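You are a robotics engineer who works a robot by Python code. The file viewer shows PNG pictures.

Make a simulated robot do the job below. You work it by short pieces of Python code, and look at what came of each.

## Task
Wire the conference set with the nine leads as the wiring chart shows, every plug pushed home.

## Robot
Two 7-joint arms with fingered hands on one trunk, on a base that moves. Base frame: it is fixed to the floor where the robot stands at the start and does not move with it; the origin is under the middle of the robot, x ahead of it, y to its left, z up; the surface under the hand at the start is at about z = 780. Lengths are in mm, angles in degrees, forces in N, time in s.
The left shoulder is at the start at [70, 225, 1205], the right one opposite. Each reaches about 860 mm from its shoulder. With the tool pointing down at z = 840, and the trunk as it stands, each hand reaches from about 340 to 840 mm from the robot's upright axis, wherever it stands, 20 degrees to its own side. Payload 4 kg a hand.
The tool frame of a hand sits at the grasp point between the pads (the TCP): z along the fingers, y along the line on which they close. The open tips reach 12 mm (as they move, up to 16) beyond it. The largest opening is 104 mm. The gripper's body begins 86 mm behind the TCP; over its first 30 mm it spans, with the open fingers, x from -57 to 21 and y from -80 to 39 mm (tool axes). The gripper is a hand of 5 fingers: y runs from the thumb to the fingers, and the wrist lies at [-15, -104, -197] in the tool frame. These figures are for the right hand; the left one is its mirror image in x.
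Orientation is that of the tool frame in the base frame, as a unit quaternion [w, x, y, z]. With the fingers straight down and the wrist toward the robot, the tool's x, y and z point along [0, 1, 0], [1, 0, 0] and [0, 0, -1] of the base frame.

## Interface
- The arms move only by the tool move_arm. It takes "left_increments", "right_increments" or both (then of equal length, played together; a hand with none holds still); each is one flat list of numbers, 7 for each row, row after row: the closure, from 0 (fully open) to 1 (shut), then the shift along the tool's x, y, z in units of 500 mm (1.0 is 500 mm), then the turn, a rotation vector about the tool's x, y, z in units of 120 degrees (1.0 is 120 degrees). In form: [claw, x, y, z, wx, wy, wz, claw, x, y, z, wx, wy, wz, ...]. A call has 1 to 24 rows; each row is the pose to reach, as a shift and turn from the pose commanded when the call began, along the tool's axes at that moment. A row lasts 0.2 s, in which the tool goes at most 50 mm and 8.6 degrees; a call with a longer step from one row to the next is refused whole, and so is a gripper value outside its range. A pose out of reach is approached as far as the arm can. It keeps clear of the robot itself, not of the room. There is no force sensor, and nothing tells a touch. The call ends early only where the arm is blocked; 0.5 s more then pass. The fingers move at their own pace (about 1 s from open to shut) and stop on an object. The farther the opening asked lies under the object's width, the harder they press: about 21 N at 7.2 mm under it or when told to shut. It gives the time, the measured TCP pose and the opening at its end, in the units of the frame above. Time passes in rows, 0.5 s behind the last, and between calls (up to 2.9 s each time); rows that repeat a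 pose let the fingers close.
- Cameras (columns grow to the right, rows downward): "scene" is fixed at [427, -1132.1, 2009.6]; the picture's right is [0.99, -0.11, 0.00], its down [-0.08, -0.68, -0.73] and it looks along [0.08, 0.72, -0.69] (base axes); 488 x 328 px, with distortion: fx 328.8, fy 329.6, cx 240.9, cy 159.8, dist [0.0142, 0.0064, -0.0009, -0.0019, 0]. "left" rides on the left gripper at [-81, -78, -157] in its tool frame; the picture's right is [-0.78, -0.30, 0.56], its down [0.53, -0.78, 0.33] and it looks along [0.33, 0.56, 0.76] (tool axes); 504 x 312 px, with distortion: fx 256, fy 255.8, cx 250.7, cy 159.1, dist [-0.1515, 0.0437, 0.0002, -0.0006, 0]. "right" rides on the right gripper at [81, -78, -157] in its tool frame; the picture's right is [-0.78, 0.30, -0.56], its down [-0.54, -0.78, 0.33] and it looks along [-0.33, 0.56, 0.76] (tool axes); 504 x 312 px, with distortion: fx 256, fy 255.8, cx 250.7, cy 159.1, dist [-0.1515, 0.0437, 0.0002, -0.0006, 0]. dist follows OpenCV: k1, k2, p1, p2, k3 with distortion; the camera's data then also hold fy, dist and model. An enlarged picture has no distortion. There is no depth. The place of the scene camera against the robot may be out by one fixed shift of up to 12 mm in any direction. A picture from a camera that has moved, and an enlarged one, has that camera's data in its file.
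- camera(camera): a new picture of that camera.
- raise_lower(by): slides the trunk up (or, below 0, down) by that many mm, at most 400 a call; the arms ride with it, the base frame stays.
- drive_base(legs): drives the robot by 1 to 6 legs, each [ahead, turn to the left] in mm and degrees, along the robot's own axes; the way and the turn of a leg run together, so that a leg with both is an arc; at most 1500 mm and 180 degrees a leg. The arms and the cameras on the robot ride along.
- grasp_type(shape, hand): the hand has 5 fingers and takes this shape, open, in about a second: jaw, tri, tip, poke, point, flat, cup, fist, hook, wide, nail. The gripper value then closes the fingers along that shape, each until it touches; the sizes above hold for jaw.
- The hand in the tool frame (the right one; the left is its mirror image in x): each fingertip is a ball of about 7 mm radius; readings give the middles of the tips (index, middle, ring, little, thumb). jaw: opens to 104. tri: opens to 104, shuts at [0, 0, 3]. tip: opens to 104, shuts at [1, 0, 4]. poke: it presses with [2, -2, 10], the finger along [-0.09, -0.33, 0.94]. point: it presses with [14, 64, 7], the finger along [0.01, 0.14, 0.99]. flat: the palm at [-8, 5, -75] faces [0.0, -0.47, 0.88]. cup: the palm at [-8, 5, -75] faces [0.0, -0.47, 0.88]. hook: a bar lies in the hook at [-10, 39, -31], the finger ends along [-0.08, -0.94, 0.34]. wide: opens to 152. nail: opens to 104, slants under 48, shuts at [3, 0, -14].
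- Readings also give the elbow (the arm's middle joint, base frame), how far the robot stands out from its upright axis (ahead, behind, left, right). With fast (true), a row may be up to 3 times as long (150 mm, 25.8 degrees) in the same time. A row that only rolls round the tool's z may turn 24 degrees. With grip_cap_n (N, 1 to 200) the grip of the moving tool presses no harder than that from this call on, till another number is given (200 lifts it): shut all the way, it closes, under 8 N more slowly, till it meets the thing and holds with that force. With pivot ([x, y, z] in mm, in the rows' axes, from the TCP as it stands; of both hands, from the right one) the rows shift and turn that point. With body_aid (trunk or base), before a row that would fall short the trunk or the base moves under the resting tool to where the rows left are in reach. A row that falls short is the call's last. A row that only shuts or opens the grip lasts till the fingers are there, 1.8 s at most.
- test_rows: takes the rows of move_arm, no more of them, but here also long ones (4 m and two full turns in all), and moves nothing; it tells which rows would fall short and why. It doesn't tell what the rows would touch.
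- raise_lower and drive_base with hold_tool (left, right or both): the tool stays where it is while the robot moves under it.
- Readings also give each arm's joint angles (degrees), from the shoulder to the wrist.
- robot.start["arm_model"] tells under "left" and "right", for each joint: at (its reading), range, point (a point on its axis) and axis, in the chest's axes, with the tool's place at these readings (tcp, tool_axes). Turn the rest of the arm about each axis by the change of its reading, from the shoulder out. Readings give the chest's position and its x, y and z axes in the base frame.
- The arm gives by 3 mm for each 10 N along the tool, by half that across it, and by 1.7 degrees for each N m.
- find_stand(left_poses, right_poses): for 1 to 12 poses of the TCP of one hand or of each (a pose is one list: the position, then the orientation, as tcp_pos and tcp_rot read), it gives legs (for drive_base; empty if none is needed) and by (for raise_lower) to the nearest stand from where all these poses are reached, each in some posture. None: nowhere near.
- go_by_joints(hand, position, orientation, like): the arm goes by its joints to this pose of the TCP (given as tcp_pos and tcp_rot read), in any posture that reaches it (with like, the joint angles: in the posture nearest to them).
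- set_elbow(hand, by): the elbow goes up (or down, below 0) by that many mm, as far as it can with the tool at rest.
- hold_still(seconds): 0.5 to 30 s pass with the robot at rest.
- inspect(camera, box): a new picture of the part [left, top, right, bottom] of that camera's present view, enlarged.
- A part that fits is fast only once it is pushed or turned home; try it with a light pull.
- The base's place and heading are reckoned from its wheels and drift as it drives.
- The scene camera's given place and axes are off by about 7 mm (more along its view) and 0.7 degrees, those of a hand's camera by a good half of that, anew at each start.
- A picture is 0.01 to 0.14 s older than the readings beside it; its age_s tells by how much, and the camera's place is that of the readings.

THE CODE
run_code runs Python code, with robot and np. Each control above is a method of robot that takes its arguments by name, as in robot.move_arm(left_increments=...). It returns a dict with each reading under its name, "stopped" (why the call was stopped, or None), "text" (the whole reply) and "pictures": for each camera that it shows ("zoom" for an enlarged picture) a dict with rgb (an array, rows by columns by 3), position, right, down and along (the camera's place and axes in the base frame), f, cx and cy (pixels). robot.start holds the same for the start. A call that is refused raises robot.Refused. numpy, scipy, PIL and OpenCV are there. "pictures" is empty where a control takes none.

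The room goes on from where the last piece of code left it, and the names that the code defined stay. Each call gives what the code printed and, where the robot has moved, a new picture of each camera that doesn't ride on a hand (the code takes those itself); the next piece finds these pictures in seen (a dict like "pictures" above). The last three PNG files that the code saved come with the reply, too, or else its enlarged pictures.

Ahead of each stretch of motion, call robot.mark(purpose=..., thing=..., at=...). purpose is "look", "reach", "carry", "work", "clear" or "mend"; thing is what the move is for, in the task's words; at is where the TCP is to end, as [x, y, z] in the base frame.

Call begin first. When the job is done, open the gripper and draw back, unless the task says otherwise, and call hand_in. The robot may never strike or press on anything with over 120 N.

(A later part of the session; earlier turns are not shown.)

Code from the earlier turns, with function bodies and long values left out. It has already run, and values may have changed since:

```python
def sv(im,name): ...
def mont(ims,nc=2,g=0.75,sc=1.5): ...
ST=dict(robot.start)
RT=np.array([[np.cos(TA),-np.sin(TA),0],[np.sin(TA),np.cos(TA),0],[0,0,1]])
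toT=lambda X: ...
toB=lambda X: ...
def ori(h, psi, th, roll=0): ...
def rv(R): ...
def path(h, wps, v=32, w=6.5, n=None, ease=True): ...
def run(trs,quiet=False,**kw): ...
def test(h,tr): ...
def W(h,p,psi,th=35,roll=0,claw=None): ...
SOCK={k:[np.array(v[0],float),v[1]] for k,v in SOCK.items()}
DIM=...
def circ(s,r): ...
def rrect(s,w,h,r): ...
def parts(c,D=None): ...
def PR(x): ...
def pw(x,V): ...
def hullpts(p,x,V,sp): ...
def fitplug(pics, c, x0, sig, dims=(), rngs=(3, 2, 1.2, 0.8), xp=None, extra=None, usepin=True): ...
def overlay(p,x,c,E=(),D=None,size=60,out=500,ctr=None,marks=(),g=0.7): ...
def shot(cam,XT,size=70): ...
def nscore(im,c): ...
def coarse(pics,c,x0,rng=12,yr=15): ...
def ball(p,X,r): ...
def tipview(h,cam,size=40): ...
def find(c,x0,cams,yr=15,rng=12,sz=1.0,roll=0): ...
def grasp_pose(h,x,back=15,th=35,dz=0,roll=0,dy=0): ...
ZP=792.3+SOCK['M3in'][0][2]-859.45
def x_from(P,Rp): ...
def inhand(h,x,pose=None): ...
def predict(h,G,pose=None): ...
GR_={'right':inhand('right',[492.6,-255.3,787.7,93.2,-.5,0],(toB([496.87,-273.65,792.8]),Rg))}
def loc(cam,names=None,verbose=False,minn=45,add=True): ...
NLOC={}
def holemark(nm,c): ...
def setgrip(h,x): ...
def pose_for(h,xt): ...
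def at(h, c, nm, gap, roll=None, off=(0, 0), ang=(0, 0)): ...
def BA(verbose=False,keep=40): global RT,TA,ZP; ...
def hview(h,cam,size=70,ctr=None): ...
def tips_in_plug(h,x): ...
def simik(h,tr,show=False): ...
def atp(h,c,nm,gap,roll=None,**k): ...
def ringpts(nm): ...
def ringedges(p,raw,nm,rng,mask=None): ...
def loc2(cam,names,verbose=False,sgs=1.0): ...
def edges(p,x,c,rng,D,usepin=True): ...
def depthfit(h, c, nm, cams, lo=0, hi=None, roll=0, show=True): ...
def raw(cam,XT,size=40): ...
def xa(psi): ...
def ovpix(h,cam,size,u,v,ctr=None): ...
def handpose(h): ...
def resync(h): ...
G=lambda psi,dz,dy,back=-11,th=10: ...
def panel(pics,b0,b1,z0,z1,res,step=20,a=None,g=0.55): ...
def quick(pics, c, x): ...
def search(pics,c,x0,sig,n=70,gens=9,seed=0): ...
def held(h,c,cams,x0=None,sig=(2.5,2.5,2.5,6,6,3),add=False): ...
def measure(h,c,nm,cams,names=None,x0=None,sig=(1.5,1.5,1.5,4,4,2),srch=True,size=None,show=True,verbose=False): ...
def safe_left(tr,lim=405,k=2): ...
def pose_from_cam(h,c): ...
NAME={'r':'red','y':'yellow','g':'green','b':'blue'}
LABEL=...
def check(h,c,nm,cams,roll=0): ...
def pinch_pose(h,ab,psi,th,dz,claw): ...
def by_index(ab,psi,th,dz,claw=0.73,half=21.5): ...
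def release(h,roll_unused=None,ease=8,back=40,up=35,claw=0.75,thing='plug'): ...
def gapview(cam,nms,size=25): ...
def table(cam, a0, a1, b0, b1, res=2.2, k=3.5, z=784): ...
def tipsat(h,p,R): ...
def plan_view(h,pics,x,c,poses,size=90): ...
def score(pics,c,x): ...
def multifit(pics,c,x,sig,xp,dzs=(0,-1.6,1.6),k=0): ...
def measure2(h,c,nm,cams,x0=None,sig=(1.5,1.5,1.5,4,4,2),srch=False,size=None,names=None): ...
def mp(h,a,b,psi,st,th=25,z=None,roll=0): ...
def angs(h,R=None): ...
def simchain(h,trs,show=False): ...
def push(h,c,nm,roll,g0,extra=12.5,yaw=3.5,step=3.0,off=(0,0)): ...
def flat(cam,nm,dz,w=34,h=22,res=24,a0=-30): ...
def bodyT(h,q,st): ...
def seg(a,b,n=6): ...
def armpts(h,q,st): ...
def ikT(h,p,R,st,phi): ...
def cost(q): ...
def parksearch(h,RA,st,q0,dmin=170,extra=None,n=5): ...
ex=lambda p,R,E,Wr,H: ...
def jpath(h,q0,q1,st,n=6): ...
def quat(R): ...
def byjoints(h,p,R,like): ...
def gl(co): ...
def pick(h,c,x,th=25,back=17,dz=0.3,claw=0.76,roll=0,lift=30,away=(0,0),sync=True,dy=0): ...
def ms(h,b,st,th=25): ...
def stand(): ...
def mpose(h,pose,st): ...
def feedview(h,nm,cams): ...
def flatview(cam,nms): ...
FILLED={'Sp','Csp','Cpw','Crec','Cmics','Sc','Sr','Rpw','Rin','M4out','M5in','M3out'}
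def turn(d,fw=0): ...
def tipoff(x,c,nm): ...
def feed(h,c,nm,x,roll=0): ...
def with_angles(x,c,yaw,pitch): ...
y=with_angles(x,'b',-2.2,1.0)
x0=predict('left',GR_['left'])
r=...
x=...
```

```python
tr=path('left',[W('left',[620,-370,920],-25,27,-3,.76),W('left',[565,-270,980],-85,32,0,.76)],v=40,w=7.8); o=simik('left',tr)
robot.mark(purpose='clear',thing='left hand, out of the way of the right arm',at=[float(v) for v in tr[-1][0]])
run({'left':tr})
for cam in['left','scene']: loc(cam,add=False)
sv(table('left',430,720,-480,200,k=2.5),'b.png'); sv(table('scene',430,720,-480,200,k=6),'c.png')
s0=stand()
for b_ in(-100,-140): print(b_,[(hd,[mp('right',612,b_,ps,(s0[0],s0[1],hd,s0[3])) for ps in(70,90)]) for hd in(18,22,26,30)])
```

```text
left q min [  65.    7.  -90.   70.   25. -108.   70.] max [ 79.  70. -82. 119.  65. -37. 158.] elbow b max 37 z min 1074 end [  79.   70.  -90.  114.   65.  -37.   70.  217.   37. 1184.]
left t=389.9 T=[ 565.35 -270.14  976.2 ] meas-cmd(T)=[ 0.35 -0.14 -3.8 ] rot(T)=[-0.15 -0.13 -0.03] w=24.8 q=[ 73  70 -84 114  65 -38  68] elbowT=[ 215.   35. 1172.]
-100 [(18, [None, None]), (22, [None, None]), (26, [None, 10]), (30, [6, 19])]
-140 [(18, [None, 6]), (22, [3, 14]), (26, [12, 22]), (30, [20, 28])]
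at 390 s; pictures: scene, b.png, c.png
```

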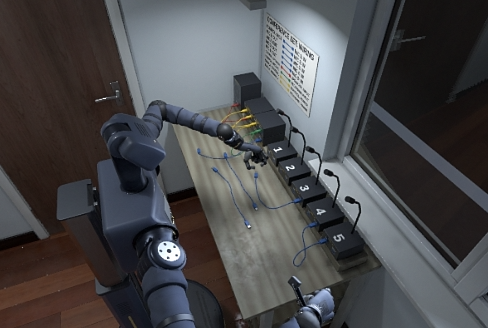

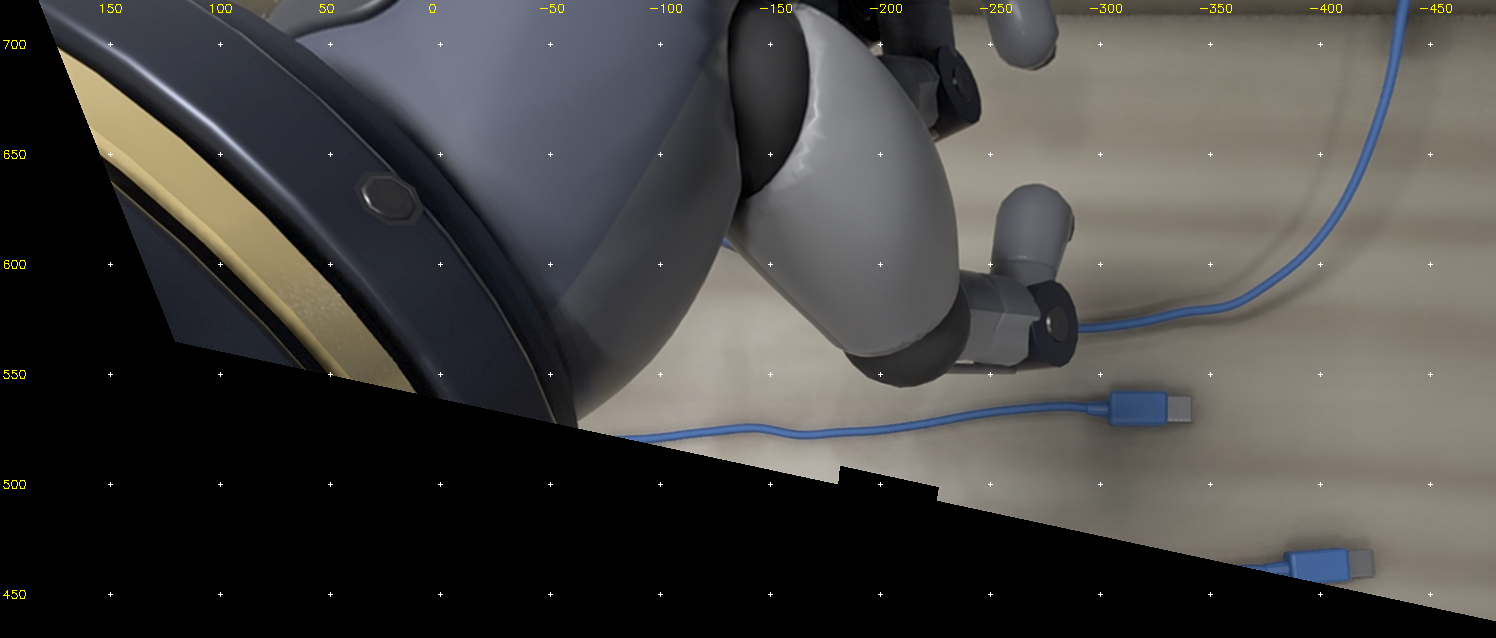

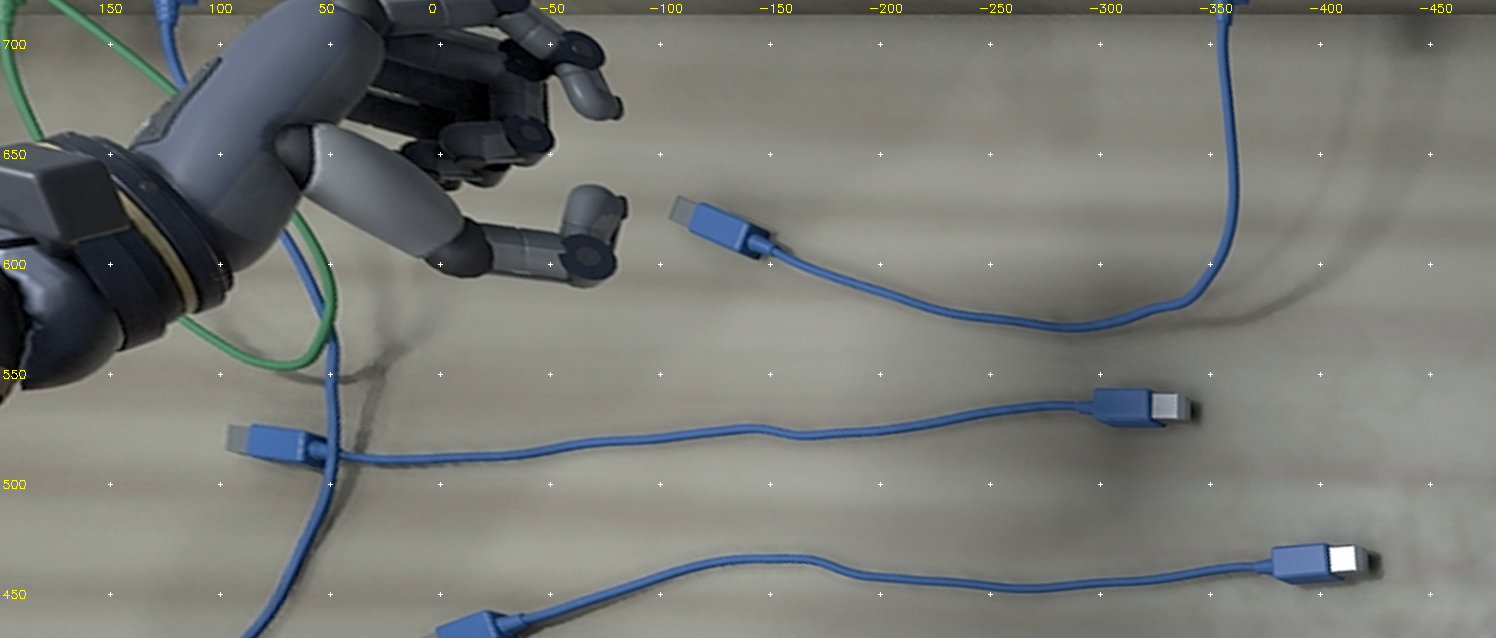

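```python
robot.mark(purpose='reach',thing='blue lead for MIC 4 IN, second plug',at=[float(v) for v in toB([610,-136,775])])
turn(28.5)
for cam in['left','right','scene']: loc(cam,add=False)
xB,ims=find('b',[619,-120,ZP,62],['scene','right'],yr=8,rng=6); xB[4:]=0; sv(mont(ims,3,1,1),'a.png')
pg,Rg=grasp_pose('right',xB,18,26); print('margin',mpose('right',(pg,Rg),stand()))
trR=path('right',[W('right',[590,-330,935],88,29,0,.76),(pg+toB([-12,-30,80]),RT@ori('right',68,27,0),.76),(pg+[0,0,26],Rg,.76)],v=42,w=7.5); o=simik('right',trR)
trL=path('left',[W('left',[455,100,1010],-92,35,0,.76)],n=9); oL=simik('left',trL)
st=stand(); print(min(round(np.linalg.norm(armpts('left',oL[min(i,len(oL)-1),:7],st)[:,None]-armpts('right',o[i,:7],st)[None],axis=2).min()) for i in range(len(o)))); r=test('right',trR+[(pg,Rg,.76)]); r2=test('left',trL)
```

```text
None [140.6, -472.3, 43.6] [605.0, 270.0, 597.0, 617.0]
left t=391.9 T=[385.9  -33.53 978.8 ] meas-cmd(T)=[0. 0. 0.] rot(T)=[0. 0. 0.] w=24.8 q=[ 73  70 -84 114  65 -38  68] elbowT=[ -67.   64. 1172.]
right t=391.9 T=[ 608.32 -576.01  982.8 ] meas-cmd(T)=[0. 0. 0.] rot(T)=[0. 0. 0.] w=25.4 q=[ 59  93 -73 111 112 -33  13] elbowT=[ 358. -939. 1217.]
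chi2 784.9 TA 14.29 stands [-7.7   1.9   0.3  -7.65  1.85  0.03 -7.71  2.28  0.13 -7.43  2.13  0.21 -7.31  3.21  0.05 -7.79  2.62  0.16 -1.12  0.81  0.26 -1.58  0.13  0.28 -2.2  -0.77
  0.21 -1.07  0.36  0.22] Cmics [711.05  47.28 854.51] len 559.4 worst rms 0.93
left [-0.39 -1.88 -6.66 -0.07 -0.05 -0.15] +- [0.29 0.32 0.63 0.04 0.03 0.04]
right [-1.23  3.63  4.01 -0.2  -0.35 -0.34] +- [0.44 0.42 0.68 0.05 0.04 0.05]
scene [ 5.2   7.79 -1.92  0.2  -0.38  0.26] +- [3.25 2.46 1.79 0.07 0.11 0.11]
stand [  19.4 -492.6   29.3 1209.8]
plug [ 618.23 -120.56  786.81   66.57    0.65   -1.79] +- [0.33 0.75 0.42 0.51 1.39 1.11] [53, 10, 26, 7]
margin 16
right q min [ 58.  -4. -78.  48.  12. -84.  23.] max [ 60.  92. -71. 122. 103. -32. 126.] elbow b max -479 z min 1042 end [  58.   -4.  -78.   48.   12.  -71.  126.  414. -479. 1042.]
left q min [ 74.  37. -84.  32.  70. -79. -31.] max [ 80.  70. -72. 112. 124. -36.  62.] elbow b max 66 z min 1161 end [  80.   37.  -72.   32.  124.  -79.  -31.  115.   32. 1170.]
219
every row is in reach
right fingertips at the last pose, as now bent (base frame): [[646.0, 16.0, 790.0], [619.0, -4.0, 815.0], [613.0, -22.0, 816.0], [610.0, -34.0, 817.0], [606.0, 22.0, 791.0]]
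every row is in reach
left fingertips at the last pose, as now bent (base frame): [[436.0, 219.0, 1023.0], [406.0, 243.0, 1044.0], [400.0, 260.0, 1042.0], [395.0, 272.0, 1040.0], [397.0, 212.0, 1024.0]]
at 392 s; pictures: scene, a.png
```

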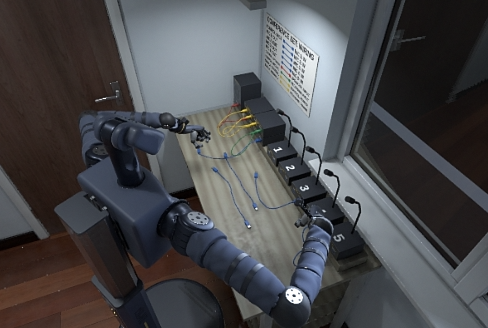

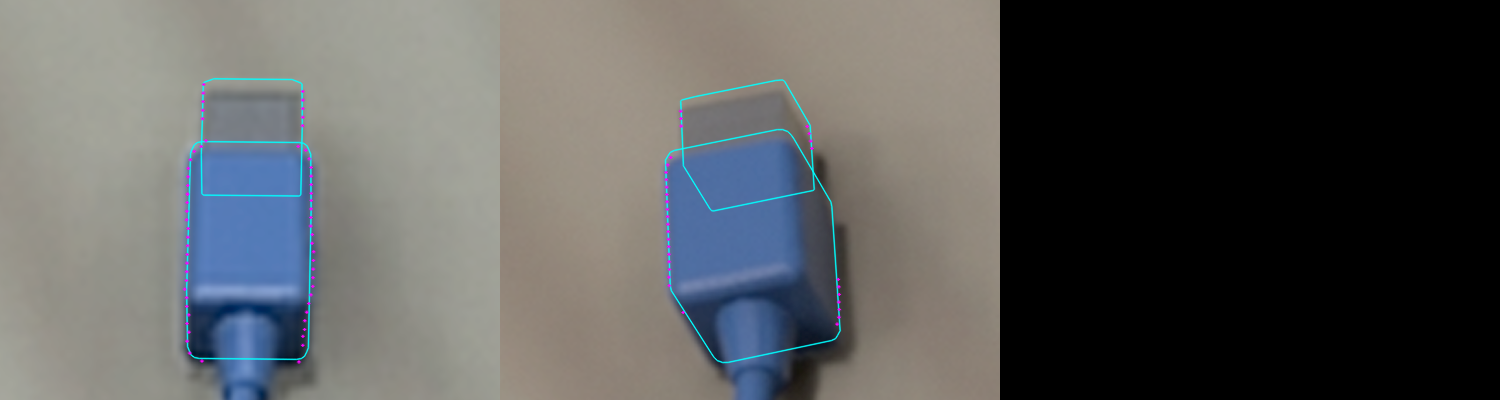

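```python
trL=path('left',[W('left',[440,75,1005],-90,35,0,.76)],n=9)
run({'left':trL,'right':trR})
for cam in['left','right','scene']: loc(cam,add=False)
xB,ims=find('b',xB[:4],['right','left'],yr=6,rng=5); sv(mont(ims,3,1,1),'a.png'); print(NLOC)
```

```text
left t=395.0 T=[ 441.05   74.94 1005.8 ] meas-cmd(T)=[ 1.05 -0.06  0.8 ] rot(T)=[-0.01  0.03 -0.16] w=24.8 q=[ 76  46 -71  52 122 -70 -21] elbowT=[  64.   51. 1156.]
right t=395.0 T=[ 613.26 -130.12  802.1 ] meas-cmd(T)=[0.47 2.49 2.13] rot(T)=[0.26 0.01 0.09] w=25.4 q=[ 60  -4 -82  48  15 -71 128] elbowT=[ 419. -478. 1049.]
plug [ 617.1  -122.48  787.9    67.17   -0.22   -0.66] +- [0.1  0.08 0.2  0.64 1.06 1.06] [42, 42, 47, 42]
{'right': 6, 'left': 14, 'scene': 19}
at 395 s; pictures: scene, a.png
```

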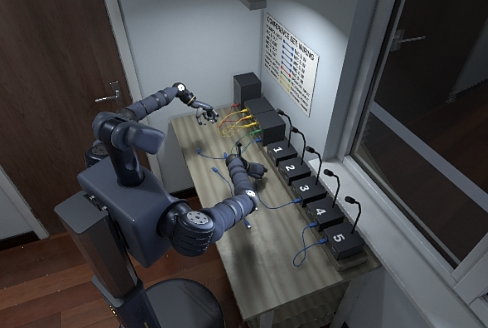

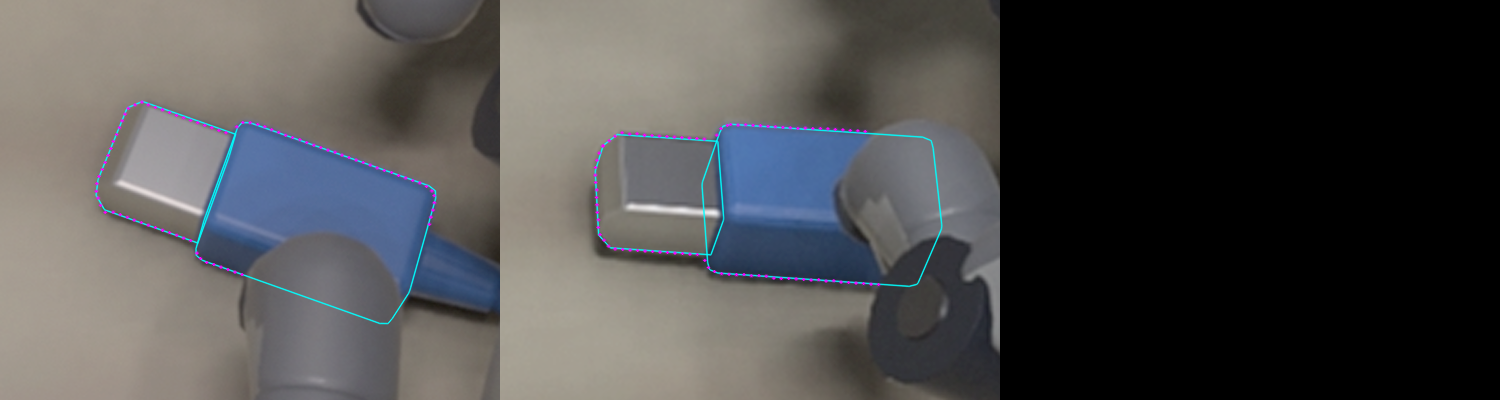

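```python
xB[4:]=0
pick('right','b',xB,th=26,back=17.5,dz=0.2,lift=32,away=(-8,-6))
x,ims=held('right','b',['right','left']); sv(mont(ims,3,1,1),'a.png'); x[4]*=.6; x[5]*=.6; setgrip('right',x)
tr=path('right',[W('right',[522,-245,895],68,28,6)]); o=simik('right',tr)
robot.mark(purpose='carry',thing='blue lead plug to MIC 4 IN',at=[float(v) for v in atp('right','b','M4in',2,0)[0]])
if ST['right_gripper_width']>5:
    run({'right':tr}); turn(-20.5)
    g=atp('right','b','M4in',12,0); print(angs('right',g[1]))
    tr=path('right',[W('right',[622,-480,875],18,27,5),g]); o=simik('right',tr)
    r=test('right',tr+[atp('right','b','M4in',-26,0,ang=(-3.5,0))])
```

```text
right q min [ 58.  -5. -83.  44.  14. -70. 128.] max [ 59.  -4. -82.  48.  15. -67. 128.] elbow b max -474 z min 1039 end [  58.   -5.  -83.   44.   14.  -67.  128.  409. -474. 1039.]
right t=397.5 T=[ 610.98 -135.83  775.3 ] meas-cmd(T)=[-1.   -1.71  1.13] rot(T)=[ 0.33 -0.01 -0.18] w=10.4 q=[ 58  -5 -82  45  13 -68 128] elbowT=[ 412. -477. 1038.]
[3.1, 11.2, -12.8] [3.6, -13.9, -15.3]
right t=398.9 T=[ 604.16 -141.53  807.6 ] meas-cmd(T)=[ 0.18 -1.4   1.43] rot(T)=[ 0.33 -0.01 -0.18] w=8.4 q=[ 60   0 -82  55  15 -74 129] elbowT=[ 430. -496. 1044.]
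plug [ 607.4  -127.82  819.28   67.38   -1.82   -0.01] +- [0.11 0.08 0.19 0.68 0.97 1.27] [48, 38, 52, 42] moved [-1.7   0.66 -0.12  0.2  -1.82 -0.01]
tips in plug [-15.96 -13.3    0.77 -18.61  11.71   2.27]
right q min [ 58.   1. -82.  59.  16. -97. 129.] max [ 60.  22. -78. 104.  21. -76. 135.] elbow b max -502 z min 1043 end [  58.   22.  -78.  104.   21.  -97.  135.  475. -612. 1047.]
right t=400.9 T=[ 519.78 -244.69  895.1 ] meas-cmd(T)=[-2.22  0.31  0.1 ] rot(T)=[-0.41 -0.19 -0.31] w=8.2 q=[ 58  21 -77 104  20 -98 135] elbowT=[ 474. -611. 1046.]
None [138.3, -472.6, 22.7] [718.0, 270.0, 525.0, 390.0]
left t=402.6 T=[ 613.11 -109.24 1004.6 ] meas-cmd(T)=[0. 0. 0.] rot(T)=[0. 0. 0.] w=24.8 q=[ 76  46 -71  52 122 -70 -21] elbowT=[ 254.   -1. 1159.]
right t=402.6 T=[ 574.49 -436.64  897.1 ] meas-cmd(T)=[0. 0. 0.] rot(T)=[0. 0. 0.] w=7.8 q=[ 58  21 -77 105  20 -98 135] elbowT=[ 401. -766. 1043.]
chi2 723.5 TA 14.11 stands [-6.35  1.99  0.12 -6.32  1.9  -0.16 -6.06  1.96 -0.03 -6.05  2.29  0.01 -5.92  3.15 -0.14 -6.38  2.78 -0.04  0.28  1.03  0.07 -0.2   0.38  0.09 -0.75 -0.62
  0.02  0.29  0.57  0.03  1.79  0.29 -0.21] Cmics [712.44  46.96 854.55] len 559.3 worst rms 0.93
left [-0.46 -1.92 -6.62 -0.07 -0.05 -0.15] +- [0.3  0.33 0.63 0.04 0.03 0.04]
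right [-1.26  3.56  4.2  -0.19 -0.36 -0.35] +- [0.43 0.41 0.68 0.05 0.03 0.05]
scene [ 3.22  8.62 -2.77  0.2  -0.25  0.39] +- [3.27 2.46 1.79 0.07 0.11 0.11]
stand [  20.  -490.8    8.8 1209.5]
[-0.2 27.1  0. ]
right q min [  57.    2.  -82.   56.   20. -108.  136.] max [ 64.  21. -76. 104.  26. -99. 160.] elbow b max -649 z min 1042 end [  64.    2.  -82.   56.   26. -105.  160.  416. -649. 1066.]
every row is in reach
right fingertips at the last pose, as now bent (base frame): [[810.0, -314.0, 854.0], [777.0, -308.0, 889.0], [759.0, -309.0, 888.0], [747.0, -309.0, 886.0], [806.0, -290.0, 856.0]]
at 403 s; pictures: scene, a.png
```

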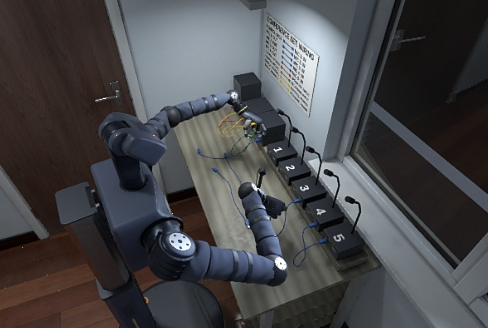

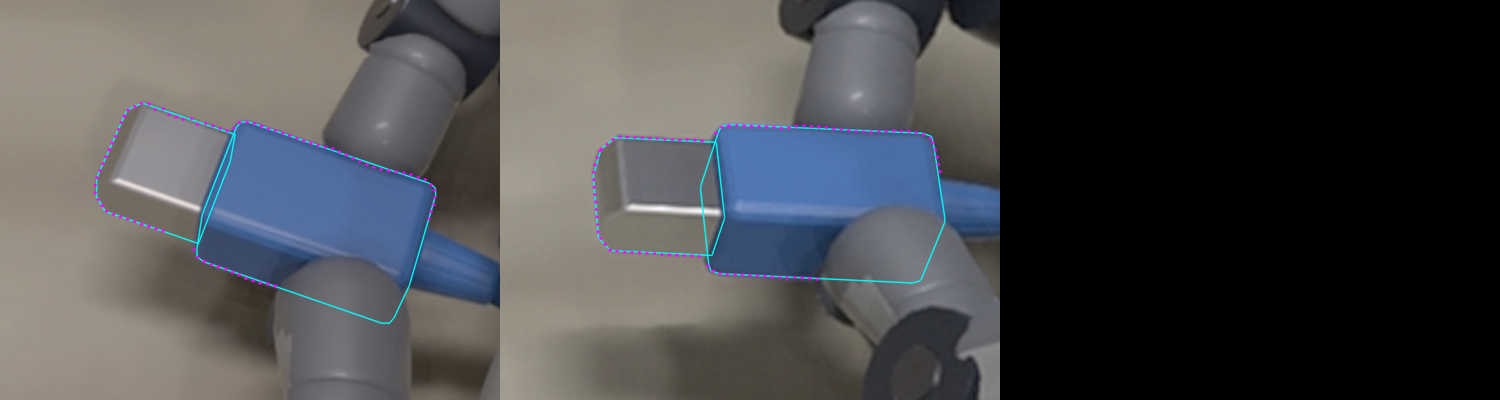

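```python
run({'right':tr})
x=measure2('right','b','M4in',['right','left','scene'],srch=True,sig=(2,2,2,5,4,2))
sv(mont([raw(k,SOCK['M4in'][0]+[-35,-35,0],130) for k in('right','scene','left')],3,1,1),'b.png')
```

```text
right t=405.0 T=[ 674.57 -492.19  839.8 ] meas-cmd(T)=[-0.06 -1.15 -1.46] rot(T)=[ 0.11  0.18 -0.07] w=7.7 q=[  58    1  -71   56   14 -107  154] elbowT=[ 403. -650. 1043.]
starts [(180, np.float64(853.1)), (179, np.float64(853.1)), (180, np.float64(853.2))]
all: plug [ 690.27 -491.34  853.17   -3.12    0.39    2.23] +- [0.06 0.07 0.09] tip [-8.81 -2.61 -1.34] edges [47, 33, 36, 40, 17, 41] rings [5, 7, 7] moved [ 3.21 -1.88 -1.43 -3.12  0.39  2.23]
  tips in plug [-17.96 -11.31   1.34 -19.65  10.94   1.24]
at 405 s; pictures: scene, a.png, b.png
```

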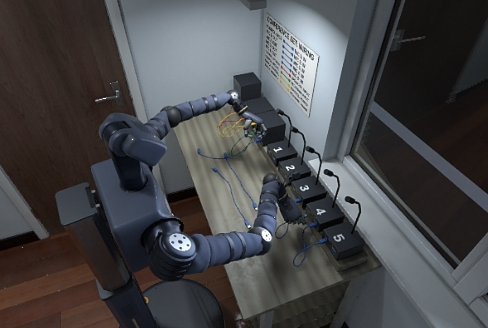

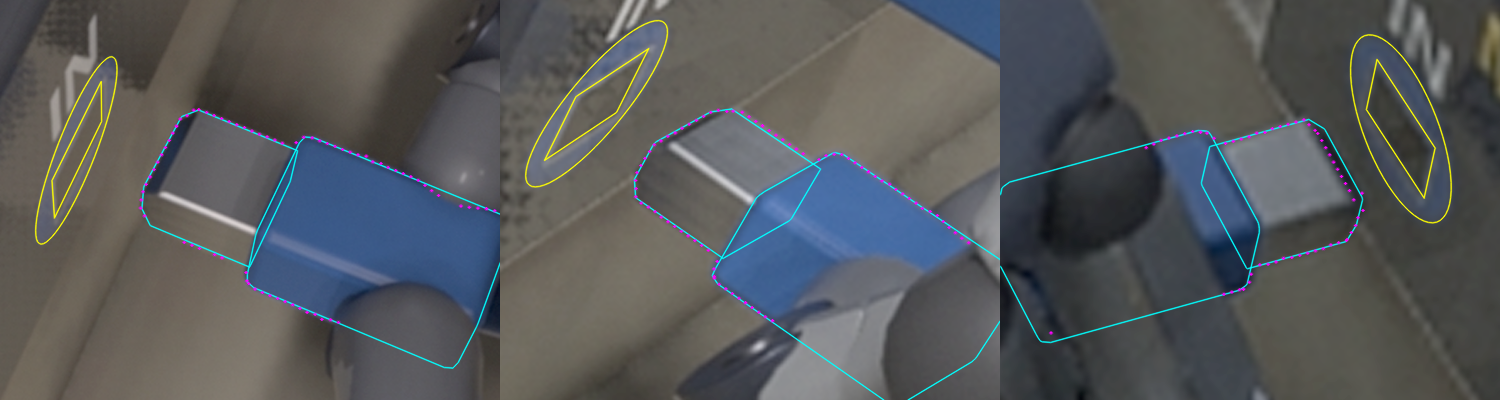

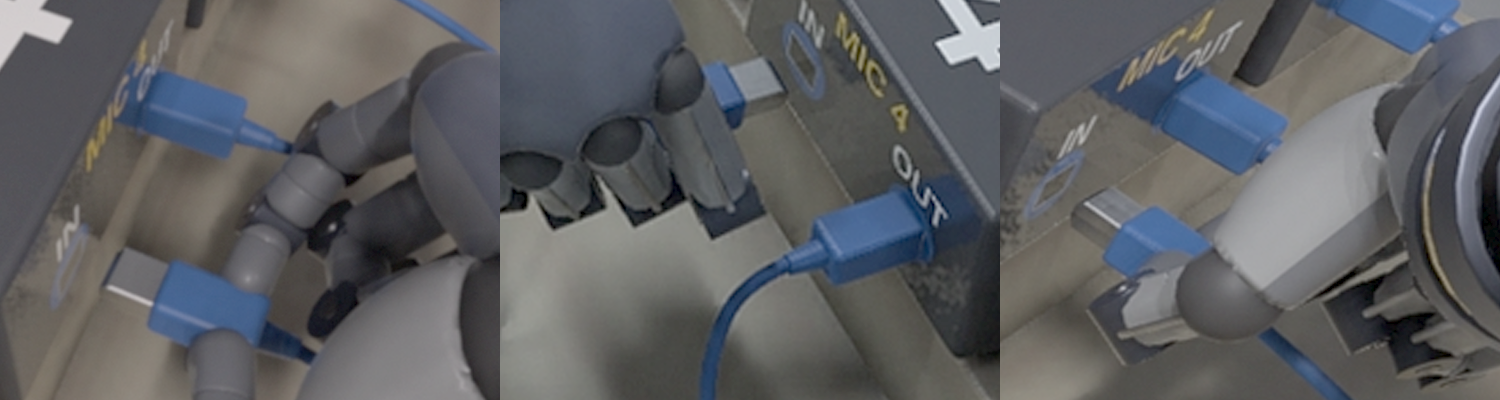

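```python
def align(h,nm,x,cams,c='b'):
    x=x.copy(); x[5]*=.7; setgrip(h,x)
    run({h:path(h,[atp(h,c,nm,2.2,0)],v=6,w=2.5,ease=False)})
    x=measure2(h,c,nm,cams)
    if np.abs(tipoff(x,c,nm)[1:]).max()<1.2 and np.abs(x[3:5]).max()<2.2:
        feed(h,c,nm,x); feedview(h,nm,cams[:2])
    else: print('NOT FED')
    return x
x=align('right','M4in',x,['right','left','scene'])
```

```text
right t=405.7 T=[ 682.33 -491.66  841.9 ] meas-cmd(T)=[ 1.18 -1.34 -0.91] rot(T)=[-0.    0.19 -0.01] w=7.7 q=[  59    1  -72   56   14 -106  151] elbowT=[ 408. -647. 1047.]
starts [(176, np.float64(854.9)), (176, np.float64(854.9)), (175, np.float64(855.0))]
all: plug [ 696.95 -489.42  854.88    0.33    0.03    1.85] +- [0.07 0.07 0.09] tip [-2.11  0.12  0.29] edges [46, 40, 40, 34, 6, 40] rings [5, 6, 7] moved [0.09 0.04 0.28 0.33 0.03 1.85]
  tips in plug [-16.91 -11.34   1.83 -18.5   10.92   1.23]
right t=407.0 T=[ 688.44 -491.14  840.9 ] meas-cmd(T)=[-1.8  -0.63 -1.66] rot(T)=[-0.23 -0.04 -0.11] w=7.5 q=[  60   -1  -72   51   13 -105  151] elbowT=[ 407. -635. 1049.]
at 407 s; pictures: scene, a.png, b.png
```

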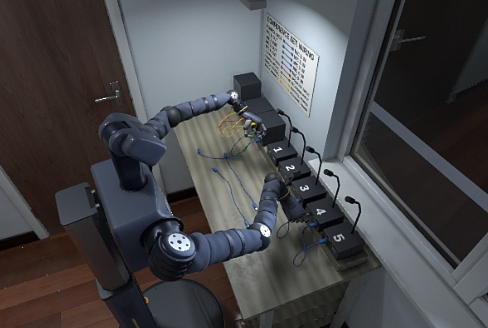

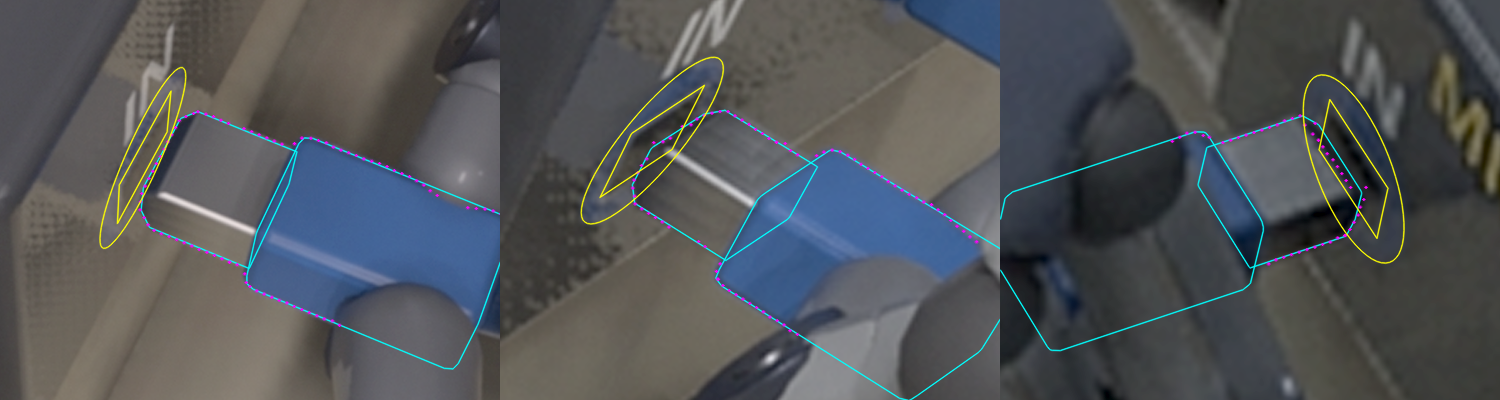

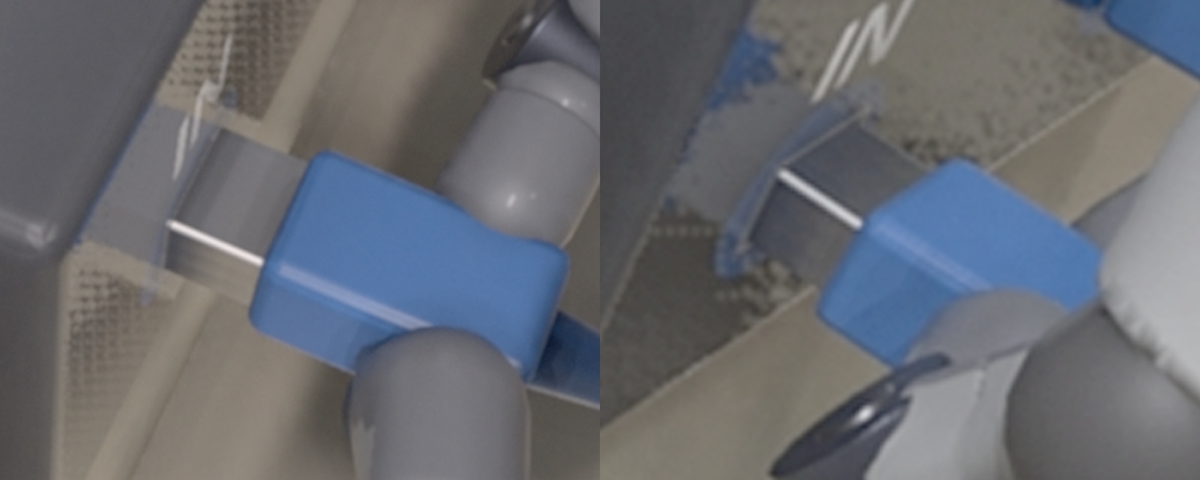

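```python
r=push('right','b','M4in',0,-7,extra=12.5,yaw=3.5)
if not r['stopped']:
    release('right',ease=8,back=40,up=32,claw=0.79,thing='blue plug in MIC 4 IN'); FILLED.add('M4in')
    x=check('right','b','M4in',['right','left']); flatview('right',['M4in','M3out'])
    loc('left',add=False); sv(table('left',400,720,-620,60,k=2.5),'c.png')
```

```text
right t=408.9 T=[ 701.71 -490.04  841.9 ] meas-cmd(T)=[-7.4  -0.5  -0.66] rot(T)=[-0.07 -0.04 -0.25] w=8.8 q=[  64   -5  -78   40   21 -100  153] elbowT=[ 411. -609. 1073.]
right t=411.1 T=[ 660.36 -490.06  872.9 ] meas-cmd(T)=[-0.75 -2.25 -1.61] rot(T)=[ 0.1  -0.05  0.02] w=22.4 q=[  65    2  -80   61   26 -113  160] elbowT=[ 421. -656. 1073.]
M4in gap face-panel 0.86 +- 0.07 lat [0.11 0.08] ang [2.06 0.56 0.66] [67, 0, 71, 0]
at 411 s; pictures: scene, a.png, b.png, c.png
```

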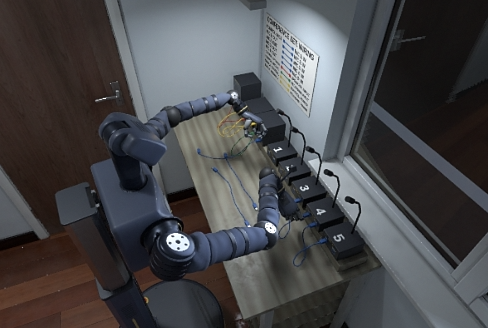

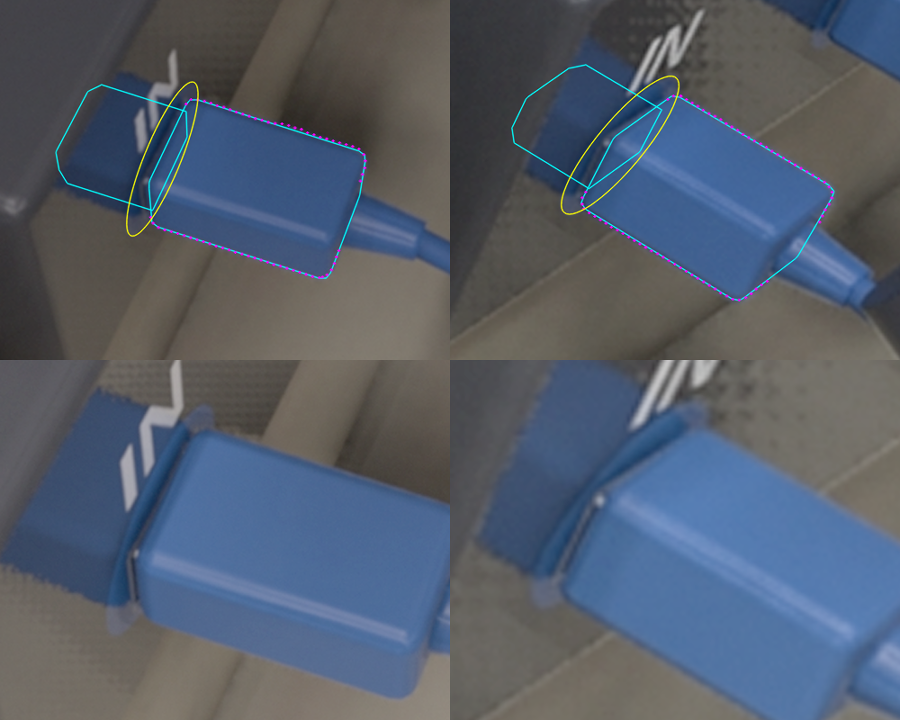

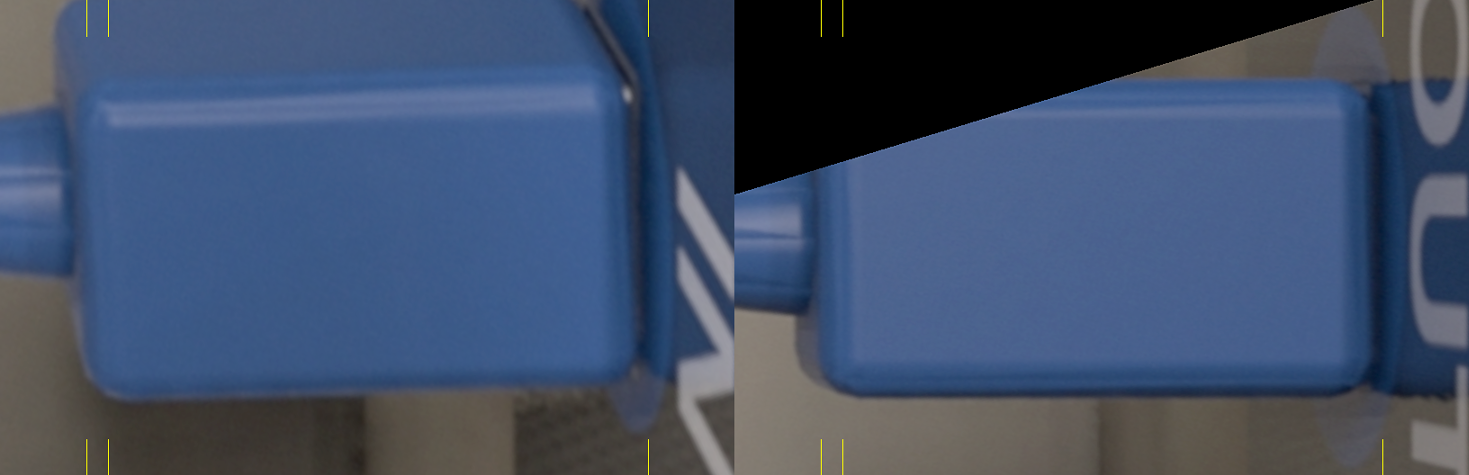

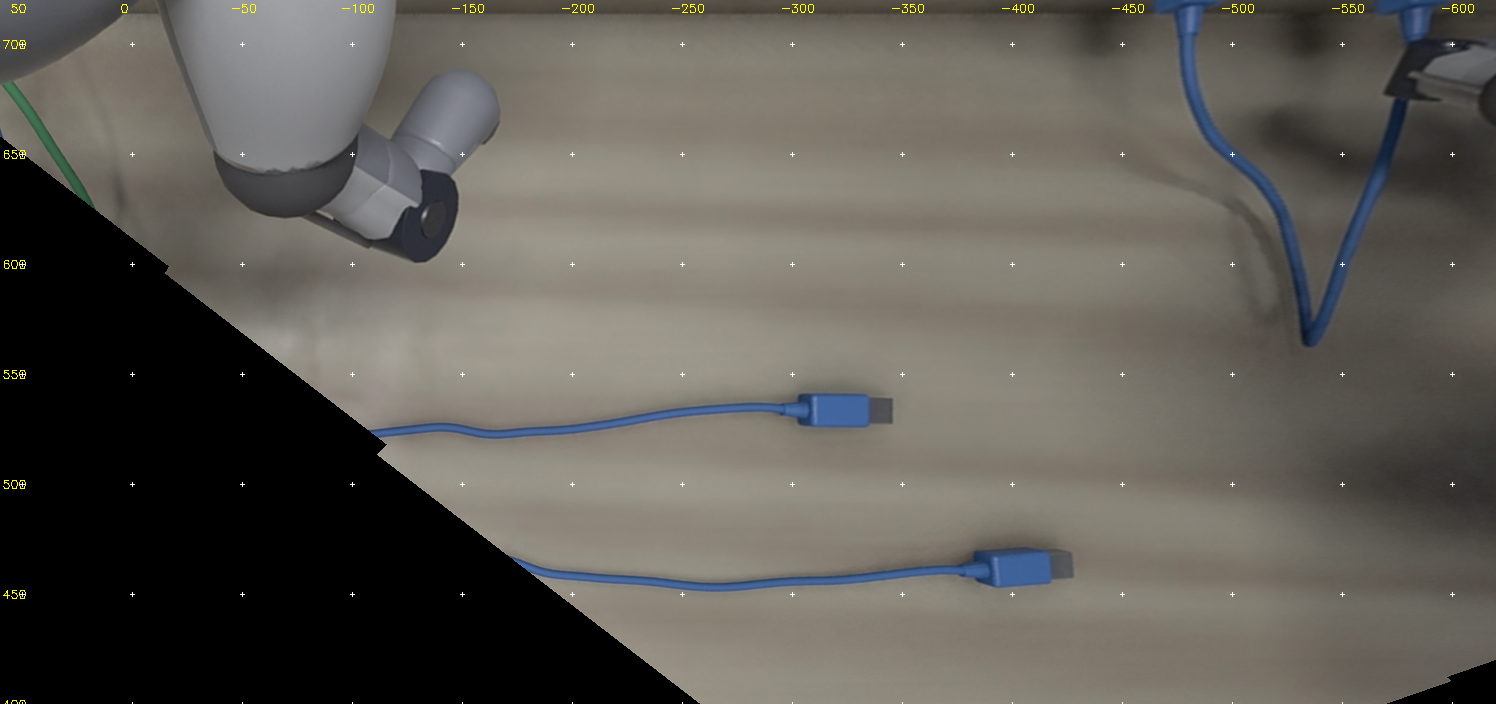

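```python
def repush(h,c,nm,roll,yaw,claw=0.79,back=1.0,extra=13.5,off=(0,0)):
    Lp=DIM[c]['Lp']; s=1 if h=='left' else -1
    p,R=at(h,c,nm,-Lp+back,roll,off=off); u=-R[:,2]-(-R[:,2]@RT[:,0])*RT[:,0]; u/=np.linalg.norm(u)
    robot.mark(purpose='mend',thing=NAME[c]+' lead plug in '+LABEL[nm],at=[float(v) for v in p+toB([8,0,0])])
    tr=path(h,[(p+toB([-7,0,0])+u*11,R,claw),(p,R,claw)],v=14,ease=False)+[(p,R,1.0)]
    tr+=[atp(h,c,nm,-Lp+back-extra*k,roll,off=off,ang=(s*yaw*min(1,k*1.25),0)) for k in(.2,.4,.6,.8,1)]
    return run({h:tr},grip_cap_n=200)
r=repush('right','b','M4in',0,5.5,back=0.3,off=(0,0))
loc2('right',['M4in','M3out','M3in','M4out']); loc2('left',['M4in','M3out','M3in','M2out','M2in']); sv(mont([raw(k,SOCK['M4in'][0]-[11,0,0],50) for k in('right','left')],2,1,1.3),'c.png')
```

```text
right t=414.5 T=[ 703.09 -489.46  841.2 ] meas-cmd(T)=[-6.72 -0.47 -1.36] rot(T)=[ 0.07  0.32 -0.14] w=9.2 q=[  66   -7  -80   35   24 -100  154] elbowT=[ 410. -599. 1079.]
at 414 s; pictures: scene, c.png
```

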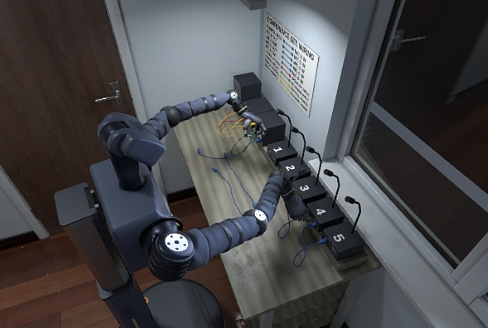

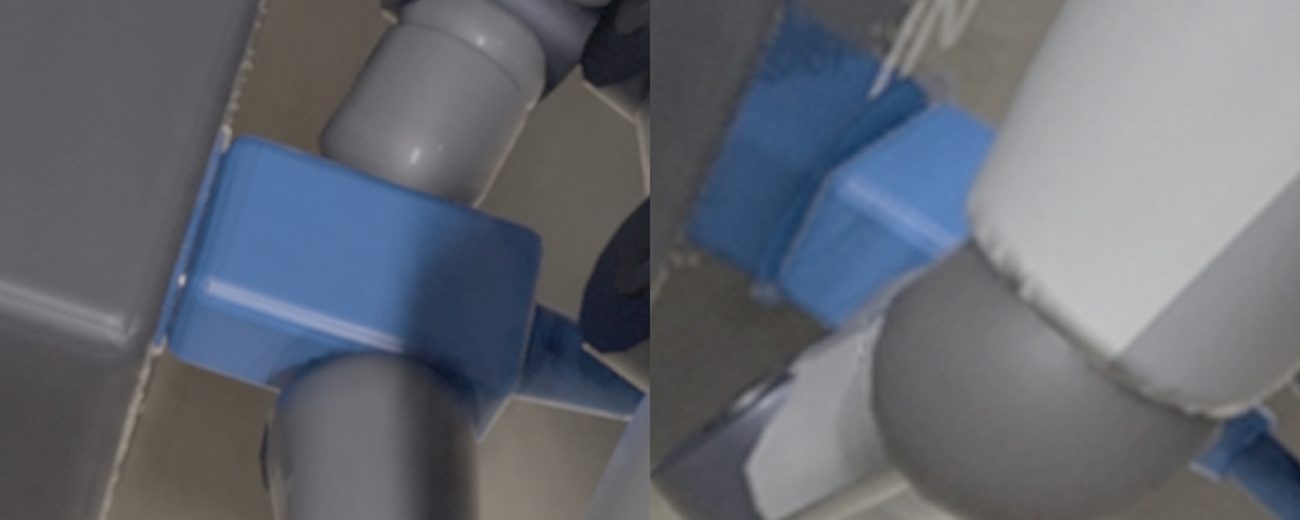

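```python
x,ims=depthfit('right','b','M4in',['right','left'],0,2,show=True)
x,ims=depthfit('right','b','M3out',['left'],0,2,show=False)
```

```text
M4in gap face-panel 1.19 +- 0.09 lat [1.8  0.57] ang [-1.84  0.24  0.02] [50, 0, 17, 0]
M3out gap face-panel 0.82 +- 0.26 lat [0.18 0.26] ang [-0.07 -0.22 -1.09] [69, 0]
at 414 s; pictures: a.png
```

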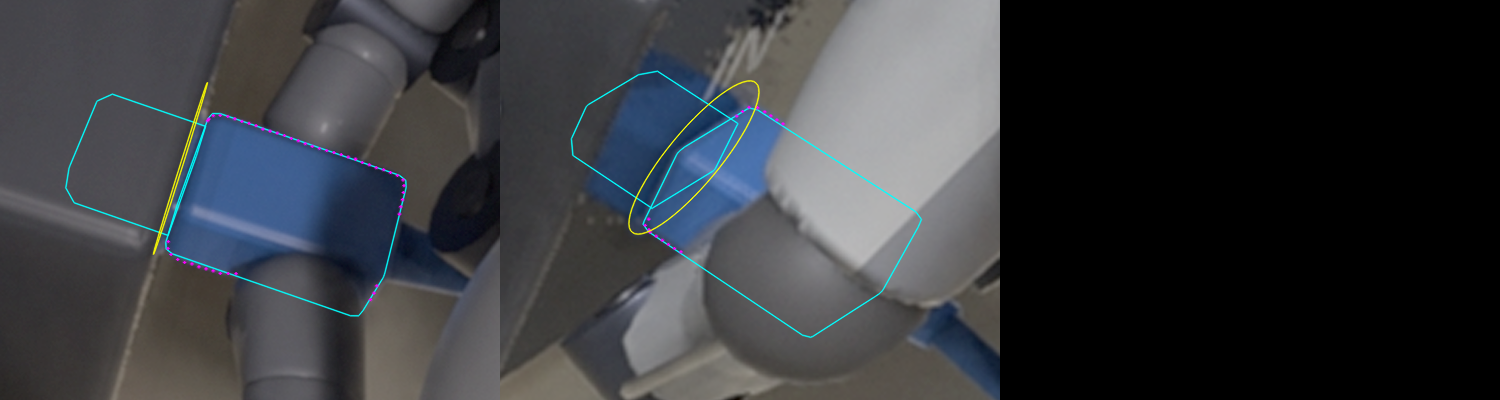

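```python
r=run({'right':[atp('right','b','M4in',-28.8,0,ang=(-4.5,0))]})
release('right',ease=8,back=42,up=32,claw=0.79,thing='blue plug in MIC 4 IN')
x=check('right','b','M4in',['right','left']); flatview('right',['M4in','M3out'])
```

```text
right t=415.1 T=[ 705.3  -490.53  842.7 ] meas-cmd(T)=[-6.71 -1.27  0.14] rot(T)=[-0.09  0.33 -0.47] w=9.2 q=[ 66  -7 -80  35  24 -99 154] elbowT=[ 410. -599. 1080.]
right t=417.5 T=[ 662.01 -489.65  874.  ] meas-cmd(T)=[-0.   -2.4  -0.49] rot(T)=[ 0.02  0.07 -0.07] w=22.0 q=[  65    2  -80   59   26 -113  160] elbowT=[ 421. -644. 1073.]
M4in gap face-panel 0.71 +- 0.08 lat [0.41 0.27] ang [0.43 0.2  0.42] [67, 0, 70, 0]
at 418 s; pictures: scene, a.png, b.png
```

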